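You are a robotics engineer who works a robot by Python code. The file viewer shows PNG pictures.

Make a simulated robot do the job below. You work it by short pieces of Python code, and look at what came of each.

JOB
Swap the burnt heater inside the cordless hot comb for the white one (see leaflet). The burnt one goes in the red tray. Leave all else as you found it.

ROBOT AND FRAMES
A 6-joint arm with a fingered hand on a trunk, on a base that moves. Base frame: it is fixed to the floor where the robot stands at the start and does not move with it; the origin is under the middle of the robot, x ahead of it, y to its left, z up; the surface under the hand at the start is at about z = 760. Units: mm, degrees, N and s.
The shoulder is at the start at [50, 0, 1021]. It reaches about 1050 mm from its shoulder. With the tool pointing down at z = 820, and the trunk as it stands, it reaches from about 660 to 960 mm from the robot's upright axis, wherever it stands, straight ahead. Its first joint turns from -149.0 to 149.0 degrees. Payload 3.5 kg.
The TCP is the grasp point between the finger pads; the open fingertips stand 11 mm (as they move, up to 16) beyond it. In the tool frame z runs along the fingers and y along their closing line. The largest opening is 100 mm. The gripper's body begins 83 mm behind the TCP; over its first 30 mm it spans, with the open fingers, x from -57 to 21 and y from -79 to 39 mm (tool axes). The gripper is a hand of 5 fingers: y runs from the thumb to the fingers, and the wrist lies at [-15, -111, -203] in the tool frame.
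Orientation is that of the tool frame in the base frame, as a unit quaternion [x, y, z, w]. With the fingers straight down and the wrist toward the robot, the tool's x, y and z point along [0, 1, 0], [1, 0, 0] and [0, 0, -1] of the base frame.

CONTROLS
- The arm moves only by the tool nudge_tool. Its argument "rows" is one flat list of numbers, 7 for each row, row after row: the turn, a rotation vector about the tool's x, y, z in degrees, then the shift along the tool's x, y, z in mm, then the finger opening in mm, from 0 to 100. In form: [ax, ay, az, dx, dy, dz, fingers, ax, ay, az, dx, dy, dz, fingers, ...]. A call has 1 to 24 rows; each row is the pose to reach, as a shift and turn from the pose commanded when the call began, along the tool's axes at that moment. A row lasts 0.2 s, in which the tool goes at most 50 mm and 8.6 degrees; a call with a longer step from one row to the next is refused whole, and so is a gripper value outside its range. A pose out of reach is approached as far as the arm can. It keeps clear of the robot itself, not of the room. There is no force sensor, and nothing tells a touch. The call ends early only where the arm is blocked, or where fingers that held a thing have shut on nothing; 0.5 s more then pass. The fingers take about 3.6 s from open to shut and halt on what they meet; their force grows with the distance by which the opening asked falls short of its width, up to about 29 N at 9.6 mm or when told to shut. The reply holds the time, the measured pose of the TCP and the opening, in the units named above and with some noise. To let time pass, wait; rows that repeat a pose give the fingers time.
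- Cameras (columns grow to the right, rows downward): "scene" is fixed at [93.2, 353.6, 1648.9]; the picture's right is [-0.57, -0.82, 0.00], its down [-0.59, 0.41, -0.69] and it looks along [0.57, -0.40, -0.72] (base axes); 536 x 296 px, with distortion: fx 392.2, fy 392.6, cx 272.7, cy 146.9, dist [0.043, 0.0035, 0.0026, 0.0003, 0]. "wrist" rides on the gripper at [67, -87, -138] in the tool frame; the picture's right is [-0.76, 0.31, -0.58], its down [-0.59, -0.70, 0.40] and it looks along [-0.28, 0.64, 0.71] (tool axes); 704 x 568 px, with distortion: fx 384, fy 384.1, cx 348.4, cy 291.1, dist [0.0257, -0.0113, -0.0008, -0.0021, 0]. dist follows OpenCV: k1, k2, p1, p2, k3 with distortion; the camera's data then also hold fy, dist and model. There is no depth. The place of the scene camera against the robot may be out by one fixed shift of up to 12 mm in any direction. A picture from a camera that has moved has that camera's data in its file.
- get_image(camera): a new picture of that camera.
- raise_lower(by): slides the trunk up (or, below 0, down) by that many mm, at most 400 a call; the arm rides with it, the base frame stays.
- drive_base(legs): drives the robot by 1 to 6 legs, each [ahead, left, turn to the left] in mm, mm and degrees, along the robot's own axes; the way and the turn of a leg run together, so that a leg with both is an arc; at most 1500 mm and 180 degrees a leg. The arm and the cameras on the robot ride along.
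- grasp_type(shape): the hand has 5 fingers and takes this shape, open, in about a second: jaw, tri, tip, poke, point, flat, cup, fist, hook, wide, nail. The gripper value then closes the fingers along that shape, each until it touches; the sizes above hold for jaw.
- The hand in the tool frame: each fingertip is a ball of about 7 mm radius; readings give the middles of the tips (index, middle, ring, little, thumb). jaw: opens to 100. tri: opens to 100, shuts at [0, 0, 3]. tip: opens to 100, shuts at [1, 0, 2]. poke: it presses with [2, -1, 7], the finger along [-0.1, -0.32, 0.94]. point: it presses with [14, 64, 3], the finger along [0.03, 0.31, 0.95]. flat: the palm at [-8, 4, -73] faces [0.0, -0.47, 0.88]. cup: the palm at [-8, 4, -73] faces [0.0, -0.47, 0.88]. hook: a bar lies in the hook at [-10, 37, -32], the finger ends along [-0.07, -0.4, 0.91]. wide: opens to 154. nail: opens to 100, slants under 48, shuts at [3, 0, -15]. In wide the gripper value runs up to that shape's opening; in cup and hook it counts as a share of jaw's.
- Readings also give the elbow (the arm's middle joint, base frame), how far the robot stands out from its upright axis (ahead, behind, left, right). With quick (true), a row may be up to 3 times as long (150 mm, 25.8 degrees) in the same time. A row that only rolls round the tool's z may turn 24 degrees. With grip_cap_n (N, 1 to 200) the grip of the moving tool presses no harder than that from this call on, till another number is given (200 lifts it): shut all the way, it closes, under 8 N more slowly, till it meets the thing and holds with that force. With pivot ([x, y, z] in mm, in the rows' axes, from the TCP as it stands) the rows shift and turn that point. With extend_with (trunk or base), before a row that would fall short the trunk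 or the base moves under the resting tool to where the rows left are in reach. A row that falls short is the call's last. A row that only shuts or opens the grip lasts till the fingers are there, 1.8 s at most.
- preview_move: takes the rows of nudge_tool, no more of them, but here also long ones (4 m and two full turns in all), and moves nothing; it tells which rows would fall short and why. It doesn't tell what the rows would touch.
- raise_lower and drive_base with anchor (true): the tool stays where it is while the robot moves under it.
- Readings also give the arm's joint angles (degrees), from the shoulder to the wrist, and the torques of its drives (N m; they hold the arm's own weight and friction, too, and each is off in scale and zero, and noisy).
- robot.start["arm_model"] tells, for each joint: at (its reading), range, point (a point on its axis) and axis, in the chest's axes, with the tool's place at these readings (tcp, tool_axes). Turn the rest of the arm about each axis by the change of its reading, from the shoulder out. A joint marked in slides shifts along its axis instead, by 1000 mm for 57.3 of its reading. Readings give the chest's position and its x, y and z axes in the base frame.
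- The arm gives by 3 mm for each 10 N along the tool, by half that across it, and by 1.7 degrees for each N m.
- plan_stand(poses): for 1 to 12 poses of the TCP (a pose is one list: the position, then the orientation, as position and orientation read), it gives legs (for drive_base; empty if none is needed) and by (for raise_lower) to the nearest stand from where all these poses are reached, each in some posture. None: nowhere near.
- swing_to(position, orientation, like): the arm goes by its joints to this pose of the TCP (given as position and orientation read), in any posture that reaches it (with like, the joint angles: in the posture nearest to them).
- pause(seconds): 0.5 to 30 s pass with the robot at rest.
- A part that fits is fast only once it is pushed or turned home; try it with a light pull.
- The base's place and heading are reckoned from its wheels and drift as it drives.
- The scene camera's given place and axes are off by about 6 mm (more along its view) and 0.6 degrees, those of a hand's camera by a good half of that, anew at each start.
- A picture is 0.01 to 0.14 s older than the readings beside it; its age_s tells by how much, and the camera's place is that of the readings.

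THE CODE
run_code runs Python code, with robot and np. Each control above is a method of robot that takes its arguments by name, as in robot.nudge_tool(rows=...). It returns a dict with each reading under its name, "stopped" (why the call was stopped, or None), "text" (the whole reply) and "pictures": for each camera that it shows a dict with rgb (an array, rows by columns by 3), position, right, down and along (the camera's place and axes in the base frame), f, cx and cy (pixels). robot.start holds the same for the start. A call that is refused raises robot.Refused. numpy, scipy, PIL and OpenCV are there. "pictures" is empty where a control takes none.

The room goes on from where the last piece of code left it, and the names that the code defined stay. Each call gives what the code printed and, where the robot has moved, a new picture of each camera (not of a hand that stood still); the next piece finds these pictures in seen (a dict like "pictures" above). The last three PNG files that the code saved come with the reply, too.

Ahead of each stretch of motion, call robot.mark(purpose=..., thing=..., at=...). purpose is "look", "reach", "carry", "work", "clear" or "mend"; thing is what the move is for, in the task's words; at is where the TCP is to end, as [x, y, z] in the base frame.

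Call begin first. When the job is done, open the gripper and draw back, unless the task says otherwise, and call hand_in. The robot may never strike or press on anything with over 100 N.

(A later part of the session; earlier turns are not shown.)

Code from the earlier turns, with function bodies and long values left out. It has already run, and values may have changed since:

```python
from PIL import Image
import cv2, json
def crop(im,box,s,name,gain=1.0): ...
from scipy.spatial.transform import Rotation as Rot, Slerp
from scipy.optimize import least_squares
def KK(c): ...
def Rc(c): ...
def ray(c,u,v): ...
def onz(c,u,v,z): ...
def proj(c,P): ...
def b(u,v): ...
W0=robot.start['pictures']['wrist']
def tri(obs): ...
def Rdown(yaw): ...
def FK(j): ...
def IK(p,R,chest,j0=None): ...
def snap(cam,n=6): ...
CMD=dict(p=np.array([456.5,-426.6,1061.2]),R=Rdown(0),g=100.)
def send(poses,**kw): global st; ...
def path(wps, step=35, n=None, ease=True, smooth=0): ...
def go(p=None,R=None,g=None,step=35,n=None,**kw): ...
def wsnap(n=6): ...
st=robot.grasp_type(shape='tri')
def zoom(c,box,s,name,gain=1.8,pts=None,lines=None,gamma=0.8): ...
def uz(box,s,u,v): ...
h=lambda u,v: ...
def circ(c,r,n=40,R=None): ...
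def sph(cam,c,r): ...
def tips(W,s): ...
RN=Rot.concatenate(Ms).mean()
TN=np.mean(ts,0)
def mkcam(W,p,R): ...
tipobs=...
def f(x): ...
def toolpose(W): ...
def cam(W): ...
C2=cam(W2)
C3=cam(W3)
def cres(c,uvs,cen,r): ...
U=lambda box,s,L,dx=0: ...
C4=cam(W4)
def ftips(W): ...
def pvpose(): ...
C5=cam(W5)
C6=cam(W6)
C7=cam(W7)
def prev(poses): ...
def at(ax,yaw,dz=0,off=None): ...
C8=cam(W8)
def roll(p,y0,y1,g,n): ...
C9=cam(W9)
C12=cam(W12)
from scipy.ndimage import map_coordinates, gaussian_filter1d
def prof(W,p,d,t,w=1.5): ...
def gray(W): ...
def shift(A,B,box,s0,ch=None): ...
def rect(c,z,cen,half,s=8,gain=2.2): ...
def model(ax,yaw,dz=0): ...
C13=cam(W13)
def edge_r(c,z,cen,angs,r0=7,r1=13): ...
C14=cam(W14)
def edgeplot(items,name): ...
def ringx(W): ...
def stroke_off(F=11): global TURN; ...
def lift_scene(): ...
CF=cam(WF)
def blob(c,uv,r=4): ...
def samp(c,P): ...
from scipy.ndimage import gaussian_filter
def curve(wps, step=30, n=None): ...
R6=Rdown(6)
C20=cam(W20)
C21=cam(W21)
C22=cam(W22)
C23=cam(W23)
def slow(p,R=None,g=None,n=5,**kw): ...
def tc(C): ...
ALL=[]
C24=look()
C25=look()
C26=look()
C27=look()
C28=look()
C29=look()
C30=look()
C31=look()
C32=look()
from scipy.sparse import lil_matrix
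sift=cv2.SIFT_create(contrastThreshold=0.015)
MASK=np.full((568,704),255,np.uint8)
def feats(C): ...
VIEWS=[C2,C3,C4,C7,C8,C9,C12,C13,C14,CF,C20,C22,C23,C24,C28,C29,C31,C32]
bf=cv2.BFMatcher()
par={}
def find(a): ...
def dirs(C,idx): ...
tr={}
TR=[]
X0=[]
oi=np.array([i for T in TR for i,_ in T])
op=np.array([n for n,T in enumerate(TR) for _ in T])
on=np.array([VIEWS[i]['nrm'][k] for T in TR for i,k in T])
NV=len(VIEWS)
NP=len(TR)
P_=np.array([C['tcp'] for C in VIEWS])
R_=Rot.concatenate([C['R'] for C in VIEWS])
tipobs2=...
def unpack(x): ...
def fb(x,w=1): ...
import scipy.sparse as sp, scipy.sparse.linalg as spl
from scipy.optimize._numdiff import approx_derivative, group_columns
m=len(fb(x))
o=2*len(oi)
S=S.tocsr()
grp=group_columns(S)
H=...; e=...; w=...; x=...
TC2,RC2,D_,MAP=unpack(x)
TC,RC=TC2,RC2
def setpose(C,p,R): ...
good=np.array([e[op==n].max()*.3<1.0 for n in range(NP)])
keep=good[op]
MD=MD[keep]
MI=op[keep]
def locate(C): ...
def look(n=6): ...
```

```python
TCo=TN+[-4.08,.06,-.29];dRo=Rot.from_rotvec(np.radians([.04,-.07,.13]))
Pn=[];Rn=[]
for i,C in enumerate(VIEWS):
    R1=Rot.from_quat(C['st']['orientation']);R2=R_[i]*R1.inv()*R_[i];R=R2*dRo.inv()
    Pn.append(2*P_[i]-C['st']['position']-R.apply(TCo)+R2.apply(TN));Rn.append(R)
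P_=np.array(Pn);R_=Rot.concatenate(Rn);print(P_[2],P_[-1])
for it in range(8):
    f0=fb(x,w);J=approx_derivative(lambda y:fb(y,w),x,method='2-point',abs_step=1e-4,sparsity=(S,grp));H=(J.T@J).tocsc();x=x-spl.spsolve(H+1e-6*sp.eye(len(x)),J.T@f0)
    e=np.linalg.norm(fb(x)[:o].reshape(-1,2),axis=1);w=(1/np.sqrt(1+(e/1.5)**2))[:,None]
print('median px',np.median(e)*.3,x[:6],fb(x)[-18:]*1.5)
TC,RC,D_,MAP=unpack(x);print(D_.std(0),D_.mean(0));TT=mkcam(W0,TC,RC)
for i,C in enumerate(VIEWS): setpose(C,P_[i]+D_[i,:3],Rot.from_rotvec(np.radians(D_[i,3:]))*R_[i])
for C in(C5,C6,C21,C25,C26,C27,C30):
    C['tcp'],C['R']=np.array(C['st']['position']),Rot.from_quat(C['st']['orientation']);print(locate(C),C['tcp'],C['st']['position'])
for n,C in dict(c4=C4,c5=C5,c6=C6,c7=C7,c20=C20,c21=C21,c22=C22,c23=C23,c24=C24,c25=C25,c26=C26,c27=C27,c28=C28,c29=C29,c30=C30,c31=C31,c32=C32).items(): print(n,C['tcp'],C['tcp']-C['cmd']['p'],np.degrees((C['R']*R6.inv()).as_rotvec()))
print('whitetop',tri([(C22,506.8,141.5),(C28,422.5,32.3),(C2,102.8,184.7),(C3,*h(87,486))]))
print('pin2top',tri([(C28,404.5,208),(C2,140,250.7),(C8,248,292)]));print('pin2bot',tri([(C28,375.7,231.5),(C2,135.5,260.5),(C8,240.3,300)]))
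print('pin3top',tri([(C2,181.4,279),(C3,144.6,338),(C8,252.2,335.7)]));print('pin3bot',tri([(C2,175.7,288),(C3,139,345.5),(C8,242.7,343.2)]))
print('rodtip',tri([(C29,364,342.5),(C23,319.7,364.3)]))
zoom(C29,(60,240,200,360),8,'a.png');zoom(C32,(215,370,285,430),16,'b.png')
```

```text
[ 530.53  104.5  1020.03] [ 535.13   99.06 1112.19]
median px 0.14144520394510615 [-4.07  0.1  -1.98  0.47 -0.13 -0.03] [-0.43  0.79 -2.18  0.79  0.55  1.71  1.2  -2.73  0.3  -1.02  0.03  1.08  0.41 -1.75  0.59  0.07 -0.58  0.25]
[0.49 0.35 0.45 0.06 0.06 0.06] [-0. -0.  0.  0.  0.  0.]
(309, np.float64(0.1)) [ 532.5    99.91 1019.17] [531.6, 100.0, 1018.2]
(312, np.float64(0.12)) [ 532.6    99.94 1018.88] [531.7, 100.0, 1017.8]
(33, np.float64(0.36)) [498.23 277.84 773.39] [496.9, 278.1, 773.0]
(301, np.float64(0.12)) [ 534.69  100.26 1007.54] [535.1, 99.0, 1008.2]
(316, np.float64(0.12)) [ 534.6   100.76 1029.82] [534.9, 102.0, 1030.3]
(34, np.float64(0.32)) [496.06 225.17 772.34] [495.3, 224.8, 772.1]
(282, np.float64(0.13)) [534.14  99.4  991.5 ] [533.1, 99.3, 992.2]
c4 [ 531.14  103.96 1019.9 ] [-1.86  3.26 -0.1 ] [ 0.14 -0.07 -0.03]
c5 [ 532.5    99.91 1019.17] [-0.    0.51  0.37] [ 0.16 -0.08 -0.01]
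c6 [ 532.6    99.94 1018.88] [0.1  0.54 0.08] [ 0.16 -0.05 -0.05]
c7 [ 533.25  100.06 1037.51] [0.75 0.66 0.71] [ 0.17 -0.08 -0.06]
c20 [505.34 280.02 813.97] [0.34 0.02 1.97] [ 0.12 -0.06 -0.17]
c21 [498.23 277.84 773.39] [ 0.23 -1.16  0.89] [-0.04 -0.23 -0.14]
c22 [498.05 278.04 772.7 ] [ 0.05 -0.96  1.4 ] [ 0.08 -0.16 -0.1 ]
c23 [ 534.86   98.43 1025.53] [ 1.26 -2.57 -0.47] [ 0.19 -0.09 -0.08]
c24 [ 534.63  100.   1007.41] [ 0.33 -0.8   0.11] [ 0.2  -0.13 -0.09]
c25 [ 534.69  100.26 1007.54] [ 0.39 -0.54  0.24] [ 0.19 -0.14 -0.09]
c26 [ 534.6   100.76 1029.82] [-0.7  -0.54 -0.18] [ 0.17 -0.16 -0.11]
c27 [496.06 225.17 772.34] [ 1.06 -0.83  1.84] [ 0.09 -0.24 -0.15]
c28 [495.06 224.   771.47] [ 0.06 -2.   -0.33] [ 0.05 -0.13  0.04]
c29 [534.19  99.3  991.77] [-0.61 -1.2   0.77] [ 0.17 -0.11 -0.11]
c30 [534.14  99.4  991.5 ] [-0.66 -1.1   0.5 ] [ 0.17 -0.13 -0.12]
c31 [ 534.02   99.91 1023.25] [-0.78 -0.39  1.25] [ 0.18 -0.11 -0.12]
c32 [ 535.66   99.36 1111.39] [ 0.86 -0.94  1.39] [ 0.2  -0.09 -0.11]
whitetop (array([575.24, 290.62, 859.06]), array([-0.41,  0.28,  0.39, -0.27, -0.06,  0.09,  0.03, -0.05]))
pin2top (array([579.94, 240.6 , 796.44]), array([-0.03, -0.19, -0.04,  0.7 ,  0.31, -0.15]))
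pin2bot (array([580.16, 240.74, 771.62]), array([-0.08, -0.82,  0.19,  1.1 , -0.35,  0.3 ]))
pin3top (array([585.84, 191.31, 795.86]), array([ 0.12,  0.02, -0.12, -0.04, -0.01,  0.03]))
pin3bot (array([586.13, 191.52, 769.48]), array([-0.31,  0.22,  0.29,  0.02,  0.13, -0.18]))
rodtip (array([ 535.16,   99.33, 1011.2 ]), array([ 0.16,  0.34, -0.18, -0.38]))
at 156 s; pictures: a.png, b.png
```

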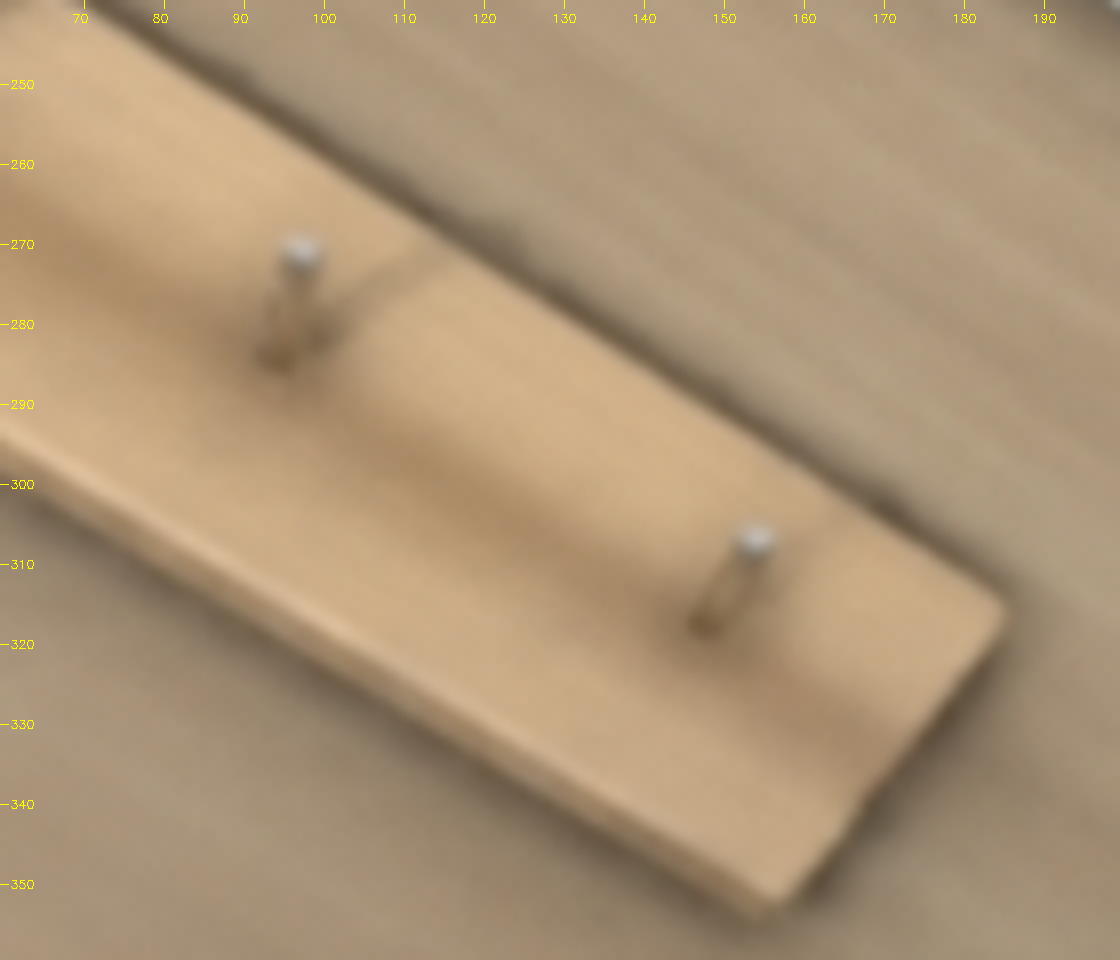

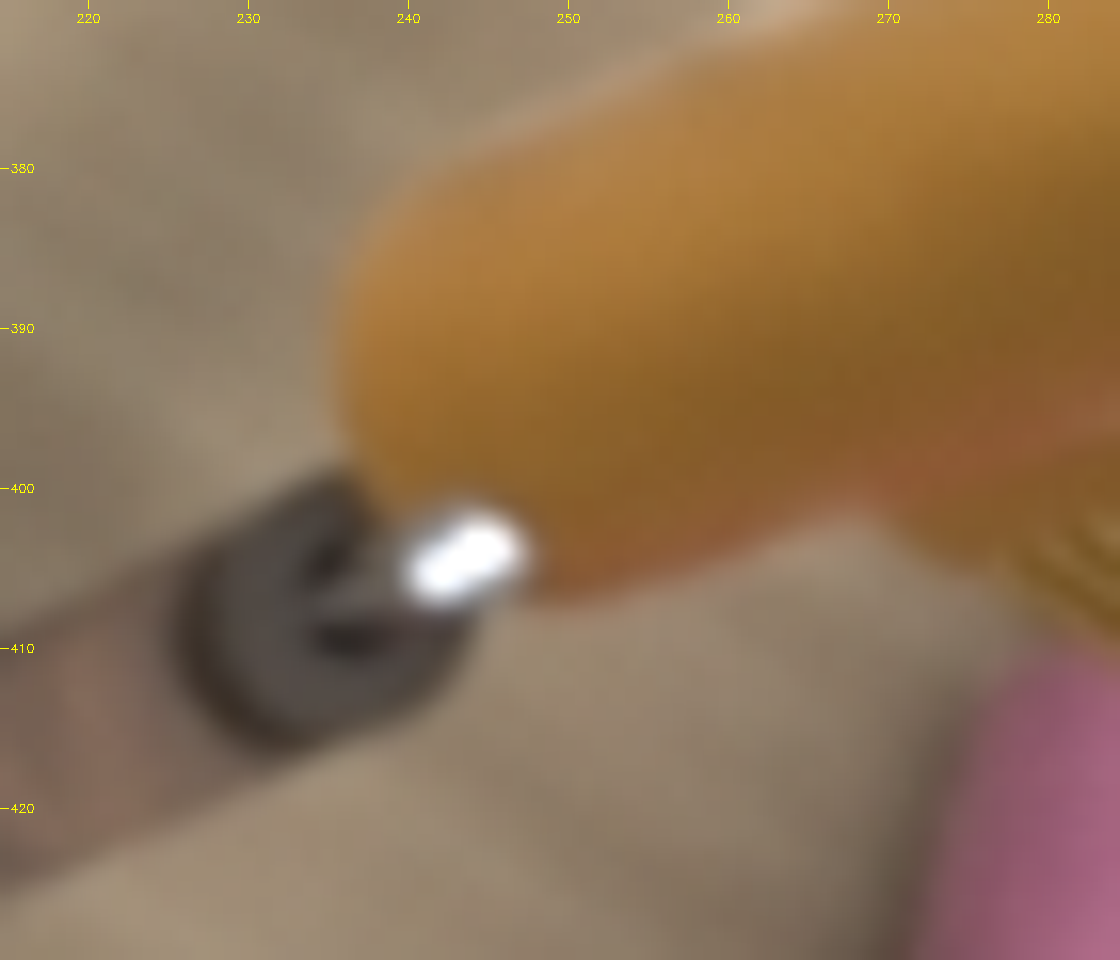

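```python
def edgept(C,uv,nrm,rng,wt=None,sign=0):
    t=np.arange(-rng-1,rng+1.01,.1);X=uv+t[:,None]*nrm
    if 'sm' not in C: C['sm']=gaussian_filter(C['rgb'],(.5,.5,0))
    P=np.stack([map_coordinates(C['sm'][...,k],[X[:,1],X[:,0]],order=1) for k in range(3)],1)
    g=np.gradient(gaussian_filter1d(P,5,axis=0,mode='nearest'),axis=0)*10
    m=np.linalg.norm(g,axis=1) if wt is None else g@np.array(wt,float)
    m=m*(np.abs(t)<=rng);i=m.argmax();return uv+t[i]*nrm,m[i]
def fitcirc(C,cen,r,angs,R=None,wt=None,fitr=False,rng=(4,2,1.5)):
    # circle in a fixed plane through cen (normal R z); angles relative to the direction toward the camera
    R=R or Rot.identity();cen=np.array(cen,float);v=R.inv().apply(C['position']-cen);A=np.arctan2(v[1],v[0])+np.radians(angs)
    E=R.apply(np.c_[np.cos(A),np.sin(A),0*A]);nz=R.apply([0,0,1])
    for rg in rng:
        uv=proj(C,cen+r*E);T=proj(C,cen+r*E+.01*np.cross(nz,E))-uv;N=np.c_[T[:,1],-T[:,0]];N/=np.linalg.norm(N,axis=1)[:,None];N*=np.sign(((uv-proj(C,cen))*N).sum(1))[:,None]
        Q=[]
        for u,n in zip(uv,N):
            q,m=edgept(C,u,n,rg,wt);o_,d=ray(C,*q);Q.append(R.inv().apply(o_+d*((cen-o_)@nz)/(d@nz)-cen)[:2])
        Q=np.array(Q);s=least_squares(lambda x:np.linalg.norm(Q-x[:2],axis=1)-(x[2] if fitr else r),[0,0,r],loss='cauchy',f_scale=.2)
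        cen=cen+R.apply([*s.x[:2],0]);r=s.x[2] if fitr else r
    return cen,r,np.median(np.abs(s.fun))
FULL=np.arange(0,360,12.)
for n,C in(('29',C29),('30',C30)): print(n,'bore',fitcirc(C,[535,99.5,1000],5.7,FULL,wt=(1,1,0),fitr=True),'outer',fitcirc(C,[535,99.5,1000],8.7,np.arange(-140,-20,10.),fitr=True))
for z in(1004,1005,1006,1007): print('ring',z,[fitcirc(C,onz(C,*uv,z),10.3,FULL,fitr=True) for C,uv in((C23,(312.5,368)),(C24,(335.3,360)))])
for z in(903,906,909,912): print('collar',z,[fitcirc(C,onz(C,*proj(C,[535,100,908])[0],z),12.5,an,wt=(-1,-1,-1))[0][:2] for C,an in((C2,np.arange(-120,60,10.)),(C5,np.arange(-120,60,10.)),(C9,np.arange(-90,120,10.)),(C31,np.arange(-120,120,10.)),(C32,np.arange(-130,130,10.)))])
for z in(994,997,1000):print('burnt top',fitcirc(C32,onz(C32,236,407,z),5.3,np.r_[-110:-60:10.,60:140:10.]))
```

```text
29 bore (array([ 534.64,   99.02, 1000.  ]), np.float64(5.733437957176639), np.float64(0.03549771274722291)) outer (array([ 534.53,   98.58, 1000.  ]), np.float64(9.325565613082002), np.float64(0.03891096920410053))
30 bore (array([ 535.37,   98.81, 1000.  ]), np.float64(5.750723124365005), np.float64(0.04997630589513635)) outer (array([ 536.04,  100.69, 1000.  ]), np.float64(7.386238009224955), np.float64(0.12607087508348958))
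ring 1004 [(array([ 535.59,   98.81, 1004.  ]), np.float64(10.527658390761367), np.float64(0.1361567010478959)), (array([ 535.89,   98.69, 1004.  ]), np.float64(10.554768303098294), np.float64(0.10188418533519528))]
ring 1005 [(array([ 535.  ,   99.14, 1005.  ]), np.float64(10.455609723347715), np.float64(0.12959374804626567)), (array([ 535.22,   99.07, 1005.  ]), np.float64(10.484263281871414), np.float64(0.10144743031367298))]
ring 1006 [(array([ 534.42,   99.46, 1006.  ]), np.float64(10.395957845756453), np.float64(0.13614935060806665)), (array([ 534.54,   99.45, 1006.  ]), np.float64(10.415236643270653), np.float64(0.10340313834248605))]
ring 1007 [(array([ 533.82,   99.8 , 1007.  ]), np.float64(10.331792435397661), np.float64(0.12440796419525668)), (array([ 533.87,   99.85, 1007.  ]), np.float64(10.33602176875189), np.float64(0.10140940649614372))]
collar 903 [array([535.07, 100.24]), array([535.1 , 100.23]), array([533.64, 100.36]), array([534.78, 100.09]), array([534.19, 100.1 ])]
collar 906 [array([533.48, 100.61]), array([534.04, 100.68]), array([534.21, 101.14]), array([533.76, 100.57]), array([533.54, 100.47])]
collar 909 [array([531.91, 100.91]), array([532.99, 101.12]), array([534.74, 102.02]), array([532.79, 100.99]), array([532.88, 100.89])]
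collar 912 [array([530.36, 101.19]), array([531.95, 101.55]), array([535.3 , 102.85]), array([531.87, 101.4 ]), array([532.17, 101.28])]
burnt top (array([533.71, 100.35, 994.  ]), 5.3, np.float64(0.07044233530262822))
burnt top (array([532.53, 101.02, 997.  ]), 5.3, np.float64(0.06740401711414279))
burnt top (array([ 531.37,  101.68, 1000.  ]), 5.3, np.float64(0.06309371013552312))
at 156 s; pictures: none, as the robot has not moved
```

```python
def tcam(C):
    if 'sm' not in C: C['sm']=gaussian_filter(C['rgb'],(.5,.5,0))
    return mkcam(C,TC,RC)
def axR(d): return Rot.align_vectors([d/np.linalg.norm(d)],[[0,0,1]])[0]
def barrel(C,zt=-8.8,top=None,bot=None):
    T=tcam(C);top=np.array([-.5,1,zt]) if top is None else top;bot=np.array([1.,0,zt+95.8]) if bot is None else bot
    for i in range(3):
        R=axR(bot-top);top,rr,e1=fitcirc(T,top,5.75,FULL,R,wt=(1,1,0),fitr=True);top=onz(T,*proj(T,top)[0],zt)
        bot,_,e2=fitcirc(T,bot,8.75,np.r_[-85:-50:7.,-5:90:7.],R,wt=(-1,0,1.6),rng=(6,3,1.5) if i==0 else (1.5,))
        o_,d=ray(T,*proj(T,bot)[0]);k=least_squares(lambda k:np.linalg.norm(o_+k*d-top)-95.8,[250]).x[0];bot=o_+k*d
    ax=(bot-top)/95.8;print('top',top,round(rr,2),'bot',bot,'tilt',np.degrees(ax[:2]),round(e1,2),round(e2,2));return top,bot
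def cylL(top,bot,*rs):
    R=axR(bot-top);return [circ(c,r,R=R) for c in(top,bot) for r in rs]
b31=barrel(C31);b32=barrel(C32,bot=np.array([5.,0,87]))
Image.fromarray(np.vstack([zoom(tcam(c),(200,320,390,440),6,None,gain=2,lines=cylL(*b_,5.75,8.75)) for c,b_ in((C31,b31),(C32,b32))])).save('a.png')
```

```text
top [-0.76  1.13 -8.8 ] 5.66 bot [ 1.23 -0.24 86.97] tilt [ 1.19 -0.82] 0.03 0.13
top [-1.34  1.25 -8.8 ] 5.6 bot [ 5.81 -1.17 86.7 ] tilt [ 4.28 -1.45] 0.05 0.07
at 156 s; pictures: a.png
```

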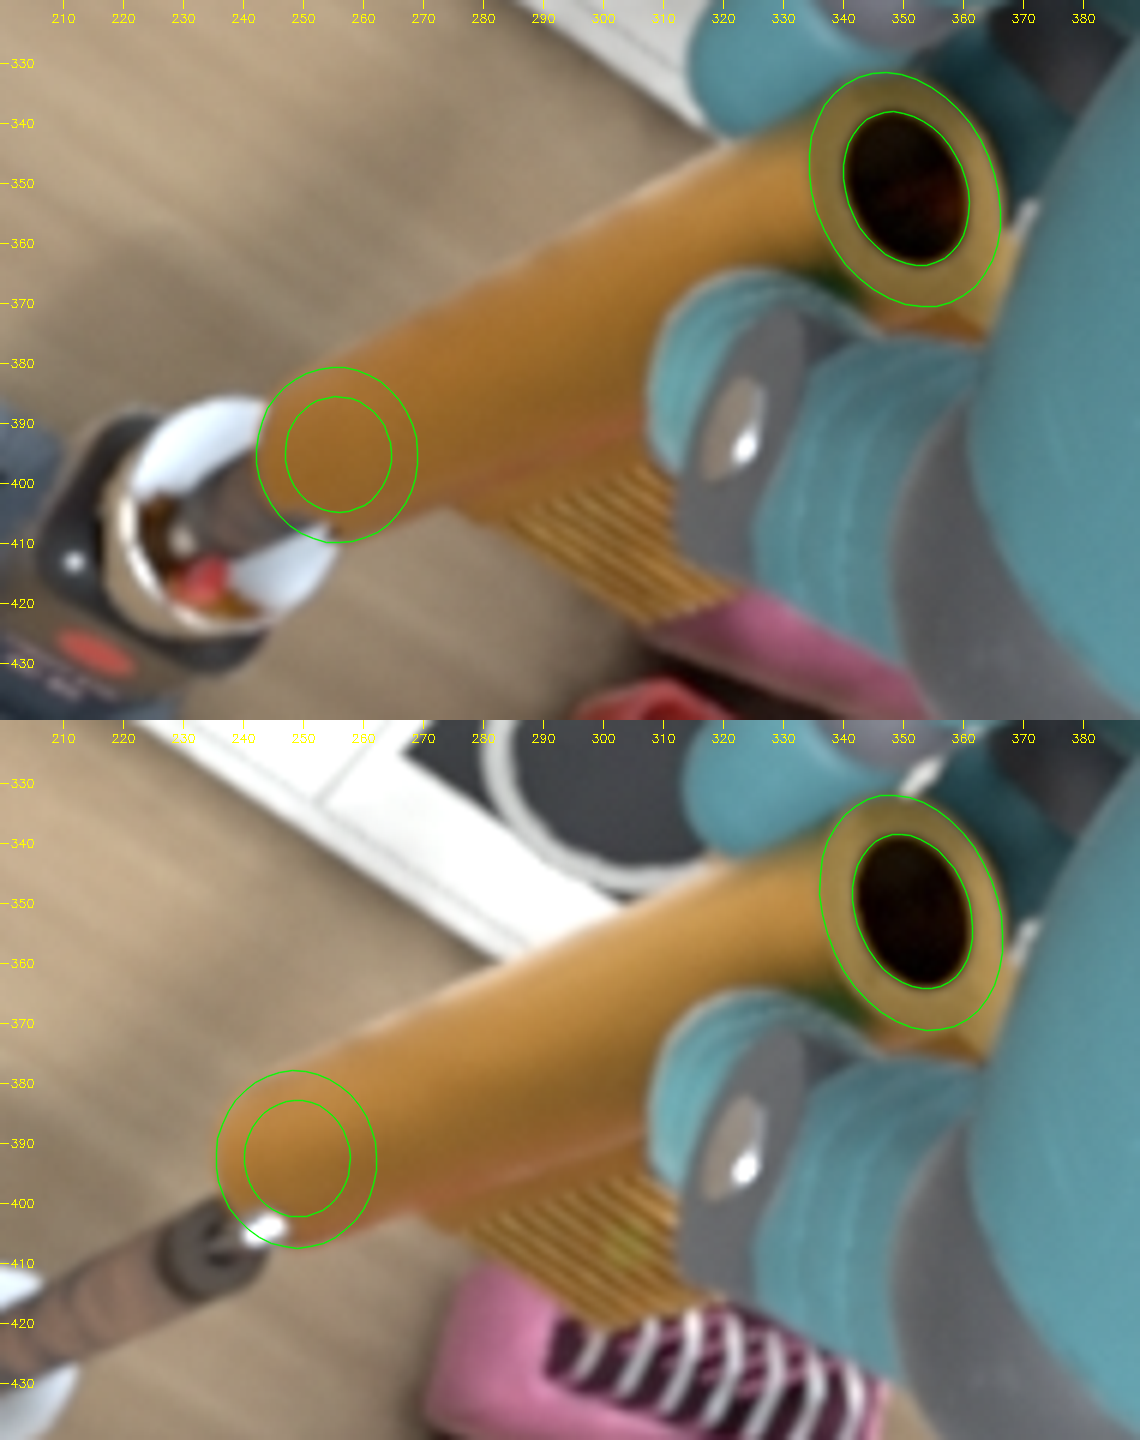

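```python
PIN3=np.array([585.9,191.4,770.5]);PIN2=np.array([580,240.7,770.5])
RB=Rdown(-22)
pt=PIN3+[0,0,37]-RB.apply(b32[1])
robot.mark(purpose='carry',thing='brass comb barrel (onto a free peg)',at=list(pt-[0,0,37]))
r=send(curve([([560,150,1112],Rdown(-8),0),([pt[0],pt[1]+3,1060],RB,0),(pt+[0,0,8],RB,0)],step=20)+[(pt+[0,0,3],RB,0),(pt,RB,0)])
C33=look();b33=barrel(C33,bot=np.array([7.,-1,87]))
wp=lambda C,p:C['tcp']+C['R'].apply(p)
print(wp(C33,b33[1]))
zoom(C33,(190,320,390,440),8,'a.png',gain=2.2,lines=cylL(wp(C33,b33[0]),wp(C33,b33[1]),5.75,8.75)+cylL(PIN3,PIN3+[0,0,25.5],2))
```

```text
t 160.2 cmd [584.81 185.57 894.2 ] meas-cmd [-0.31 -1.17  1.  ] rot [-0.19 -0.13  0.4 ] grip 11.4 stopped None tq [-0.45, 12.01, -0.57, 4.45, -0.75, 1.06, 0.04]
tcp [584.82 184.86 896.56] err [ 0.01 -0.71  2.36] rot [-0.13 -0.11  0.32] (76, np.float64(0.54)) [[7.1, 10.5, 3.3], [-8.4, 11.8, 4.4]] [-0.6, -12.7, 3.4]
top [-1.25  0.09 -8.8 ] 5.64 bot [ 7.22  1.25 86.62] tilt [5.06 0.7 ] 0.04 0.12
[588.81 190.91 809.93]
at 160 s; pictures: scene, wrist, a.png
```

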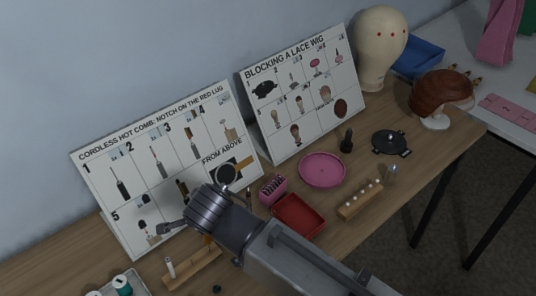

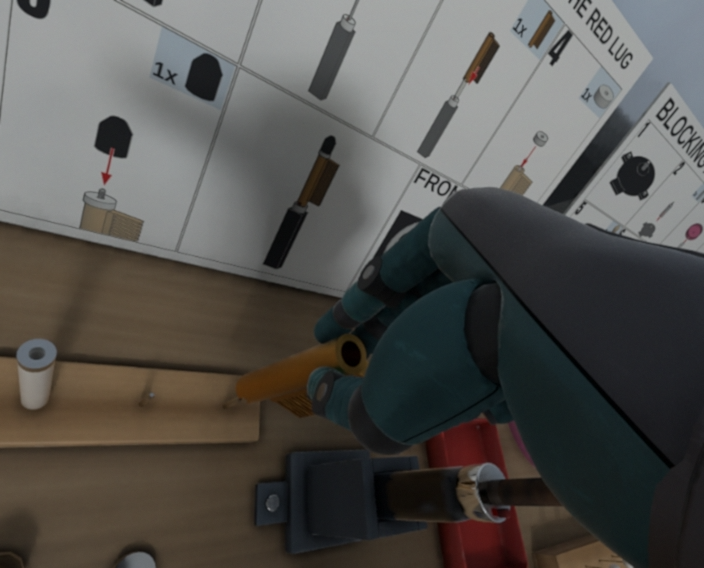

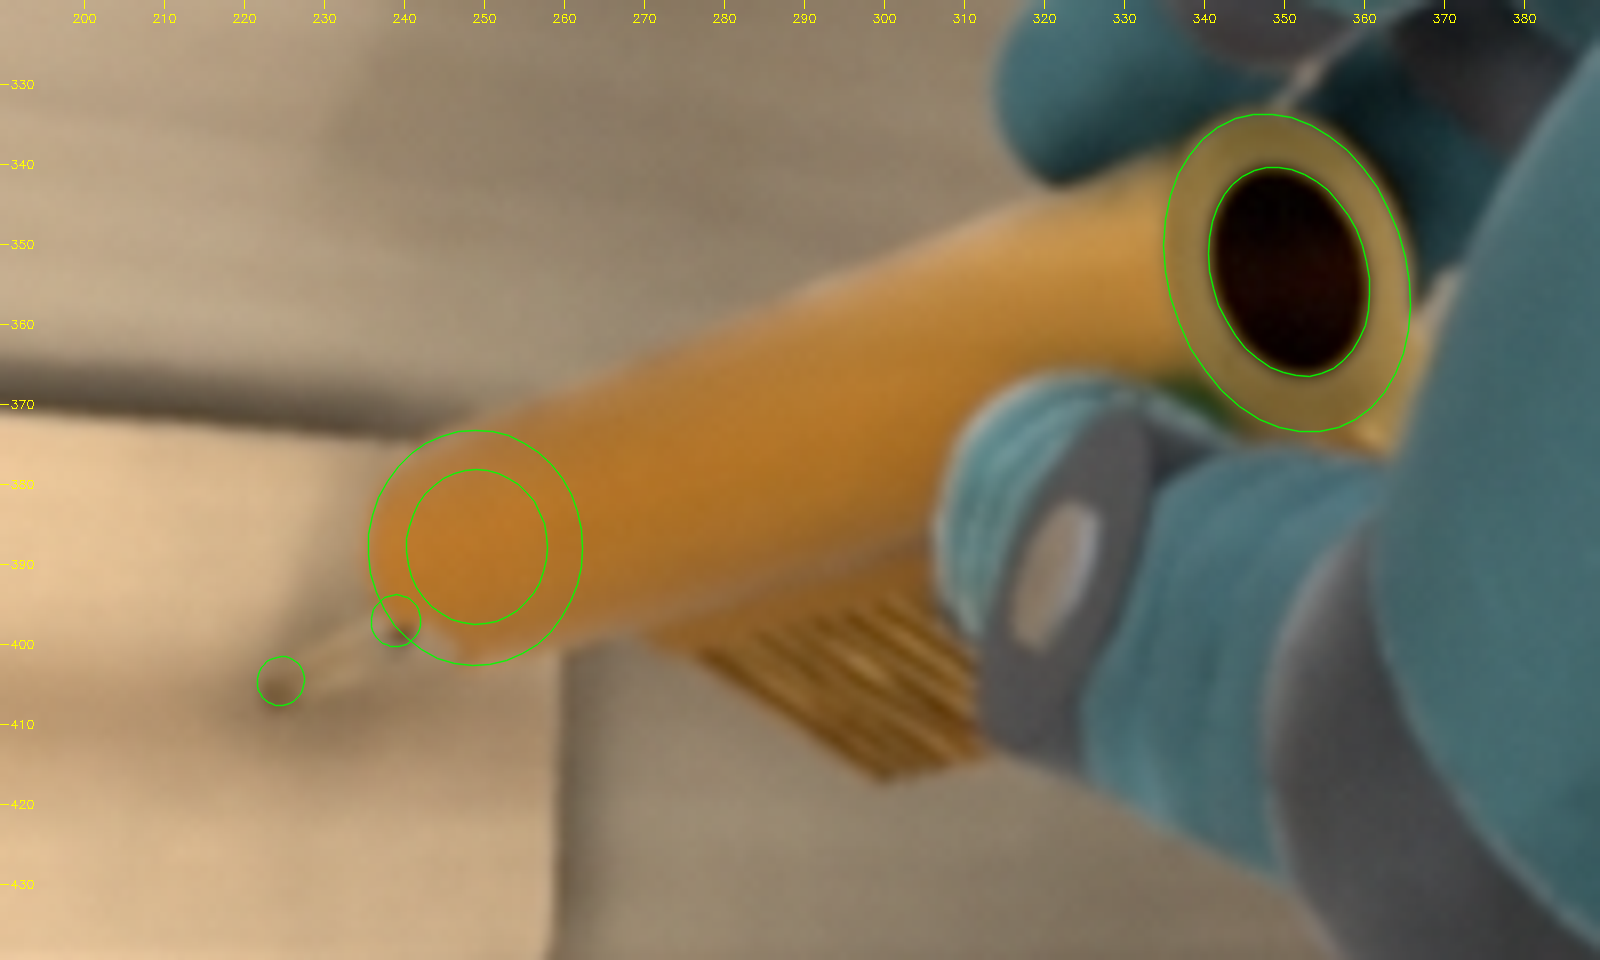

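```python
def upright(R,b_,frac=1.):
    d=R.apply(b_[1]-b_[0]);q=Rot.align_vectors([[0,0,-1]],[d/np.linalg.norm(d)])[0];return Rot.from_rotvec(q.as_rotvec()*frac)*R
tg=PIN3+[-.5,.5,0];P=[]
for z,fr in((34,0),(30,0),(24,0),(17,.25),(10,.55),(5,.85),(1.5,1),(-.5,1)):
    R=upright(RB,b33,fr);P.append((tg+[0,0,z]-R.apply(b33[1]),R,0))
r=send(P)
C34=look();b34=barrel(C34,top=b33[0],bot=b33[1]);print(wp(C34,b34[0]),wp(C34,b34[1]))
zoom(C34,(190,320,390,440),8,'a.png',gain=2.2,lines=cylL(wp(C34,b34[0]),wp(C34,b34[1]),5.75,8.75)+cylL(PIN3,PIN3+[0,0,25.5],2))
```

```text
t 162.0 cmd [585.39 192.4  856.93] meas-cmd [1.21 0.3  1.27] rot [-0.09  0.07 -0.05] grip 11.4 stopped None tq [-0.07, 12.91, 0.02, 2.92, -0.85, 0.79, 0.02]
tcp [586.38 192.61 858.53] err [0.98 0.21 1.61] rot [-0.01  0.08 -0.16] (38, np.float64(0.52)) [[7.1, 10.5, 3.3], [-8.4, 11.8, 4.4]] [-0.6, -12.7, 3.4]
top [-1.35  0.04 -8.8 ] 5.61 bot [ 8.36  1.5  86.5 ] tilt [5.81 0.87] 0.04 0.22
[586.31 192.03 867.42] [586.92 193.07 771.63]
at 162 s; pictures: scene, wrist, a.png
```

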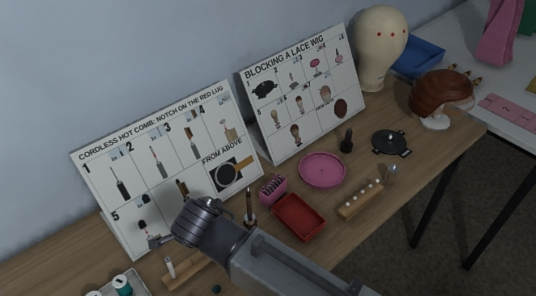

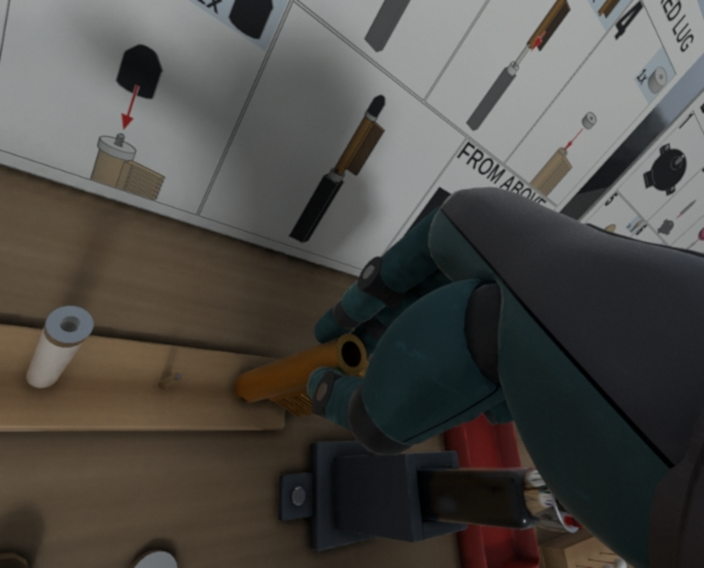

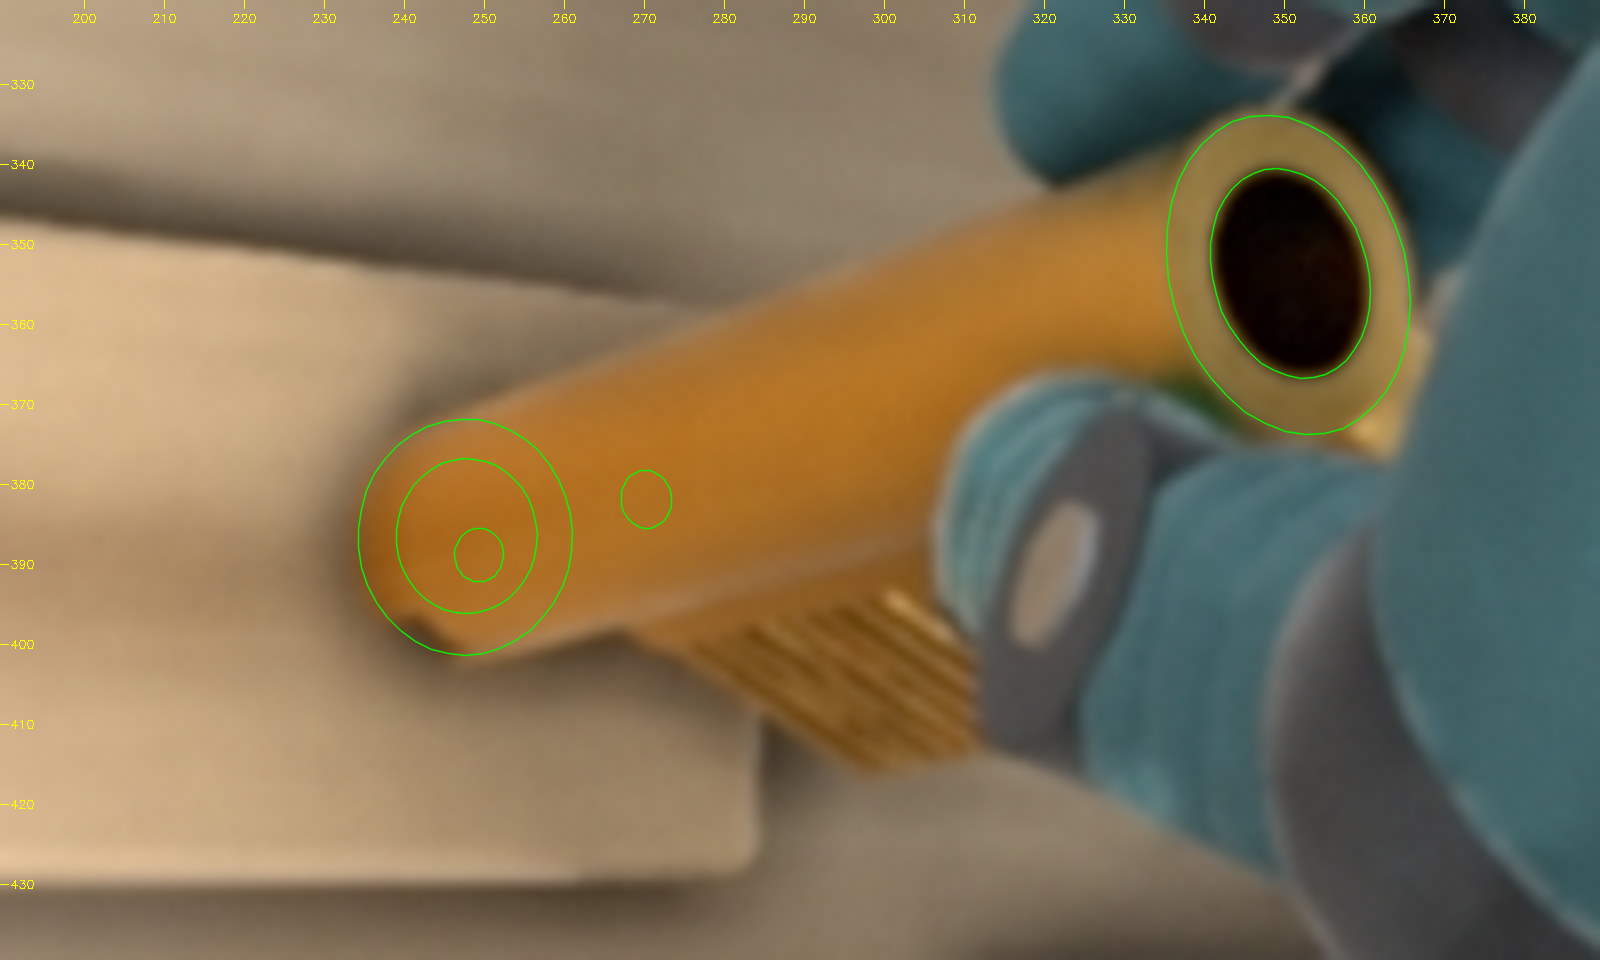

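```python
pb=CMD['p']+[0,0,-2];Rb=CMD['R']
r=send([(pb,Rb,0),(pb,Rb,34)])
C35=look();b35=barrel(C35,top=b34[0],bot=b34[1]);print(wp(C35,b35[0]),wp(C35,b35[1]))
zoom(C35,(190,320,390,440),8,'a.png',gain=2.2)
```

```text
t 163.9 cmd [585.39 192.4  854.93] meas-cmd [ 0.01 -0.3   0.67] rot [-0.09  0.07 -0.05] grip 34.8 stopped None tq [0.16, 12.11, -0.16, 3.04, -0.78, 0.59, 0.03]
tcp [585.62 191.24 856.34] err [ 0.22 -1.16  1.41] rot [-0.06  0.08 -0.15] (38, np.float64(0.63)) [[9.0, 24.9, 4.4], [-8.8, 23.4, 4.0]] [0.5, -24.6, 3.3]
top [-4.58  4.13 -8.8 ] 5.99 bot [ 8.77  3.64 86.06] tilt [ 7.99 -0.3 ] 0.15 0.16
[588.13 186.14 865.46] [588.32 191.23 769.8 ]
at 164 s; pictures: scene, wrist, a.png
```

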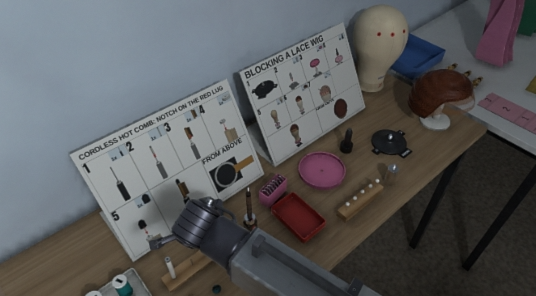

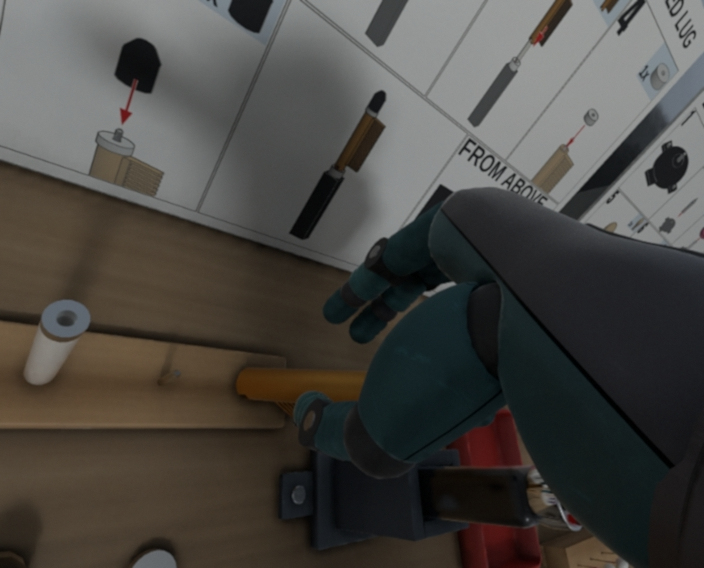

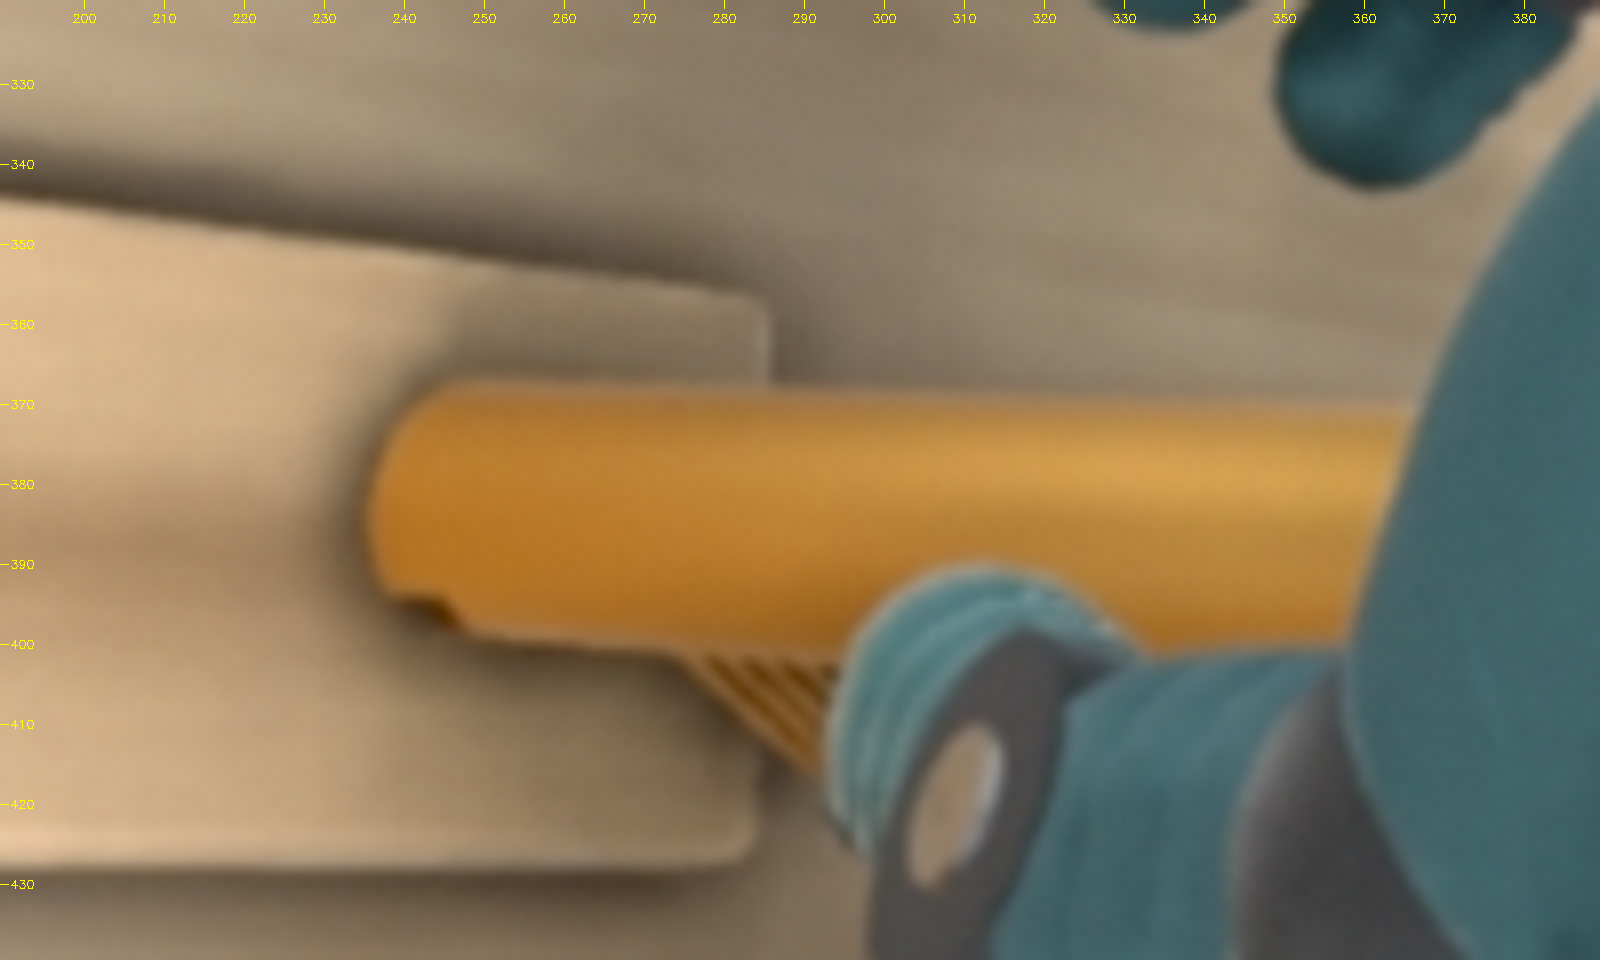

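```python
foot=onz(C35,249,383,773);print(foot)
for z in (830,835,840,845,850):
    X=onz(C35,360,390,z);d=X-foot;print(z,X,np.degrees(np.arctan2(np.hypot(*d[:2]),d[2])),np.degrees(np.arctan2(d[1],d[0])))
robot.mark(purpose='clear',thing='brass comb barrel',at=[585,192,925])
r=send(path([([585,192,925],Rdown(-15),34)],n=6))
C36=look();S36=snap('scene')
zoom(C36,(170,320,400,470),7,'a.png',gain=2.2);zoom(S36,(150,190,290,296),9,'b.png')
```

```text
[587.42 192.95 773.  ]
830 [581.01 154.35 830.  ] 34.465226802801844 -99.41829548276822
835 [579.56 158.72 835.  ] 29.53356754077519 -102.93192061344638
840 [578.1  163.08 840.  ] 25.035519967404678 -107.32636045318947
845 [576.64 167.44 845.  ] 21.03928291671975 -112.90324420565442
850 [575.18 171.8  850.  ] 17.605948965955385 -120.05277014210569
t 165.5 cmd [585. 192. 925.] meas-cmd [1.1 0.7 2. ] rot [-0.34 -0.12 -0.11] grip 35.0 stopped None tq [0.27, 11.4, 0.44, 6.97, -0.57, 0.77, -0.01]
tcp [585.48 192.04 926.69] err [0.48 0.04 1.69] rot [-0.21 -0.03 -0.13] (133, np.float64(0.69)) [[9.0, 24.9, 4.4], [-8.8, 23.4, 4.0]] [0.5, -24.6, 3.3]
at 165 s; pictures: scene, wrist, a.png, b.png
```

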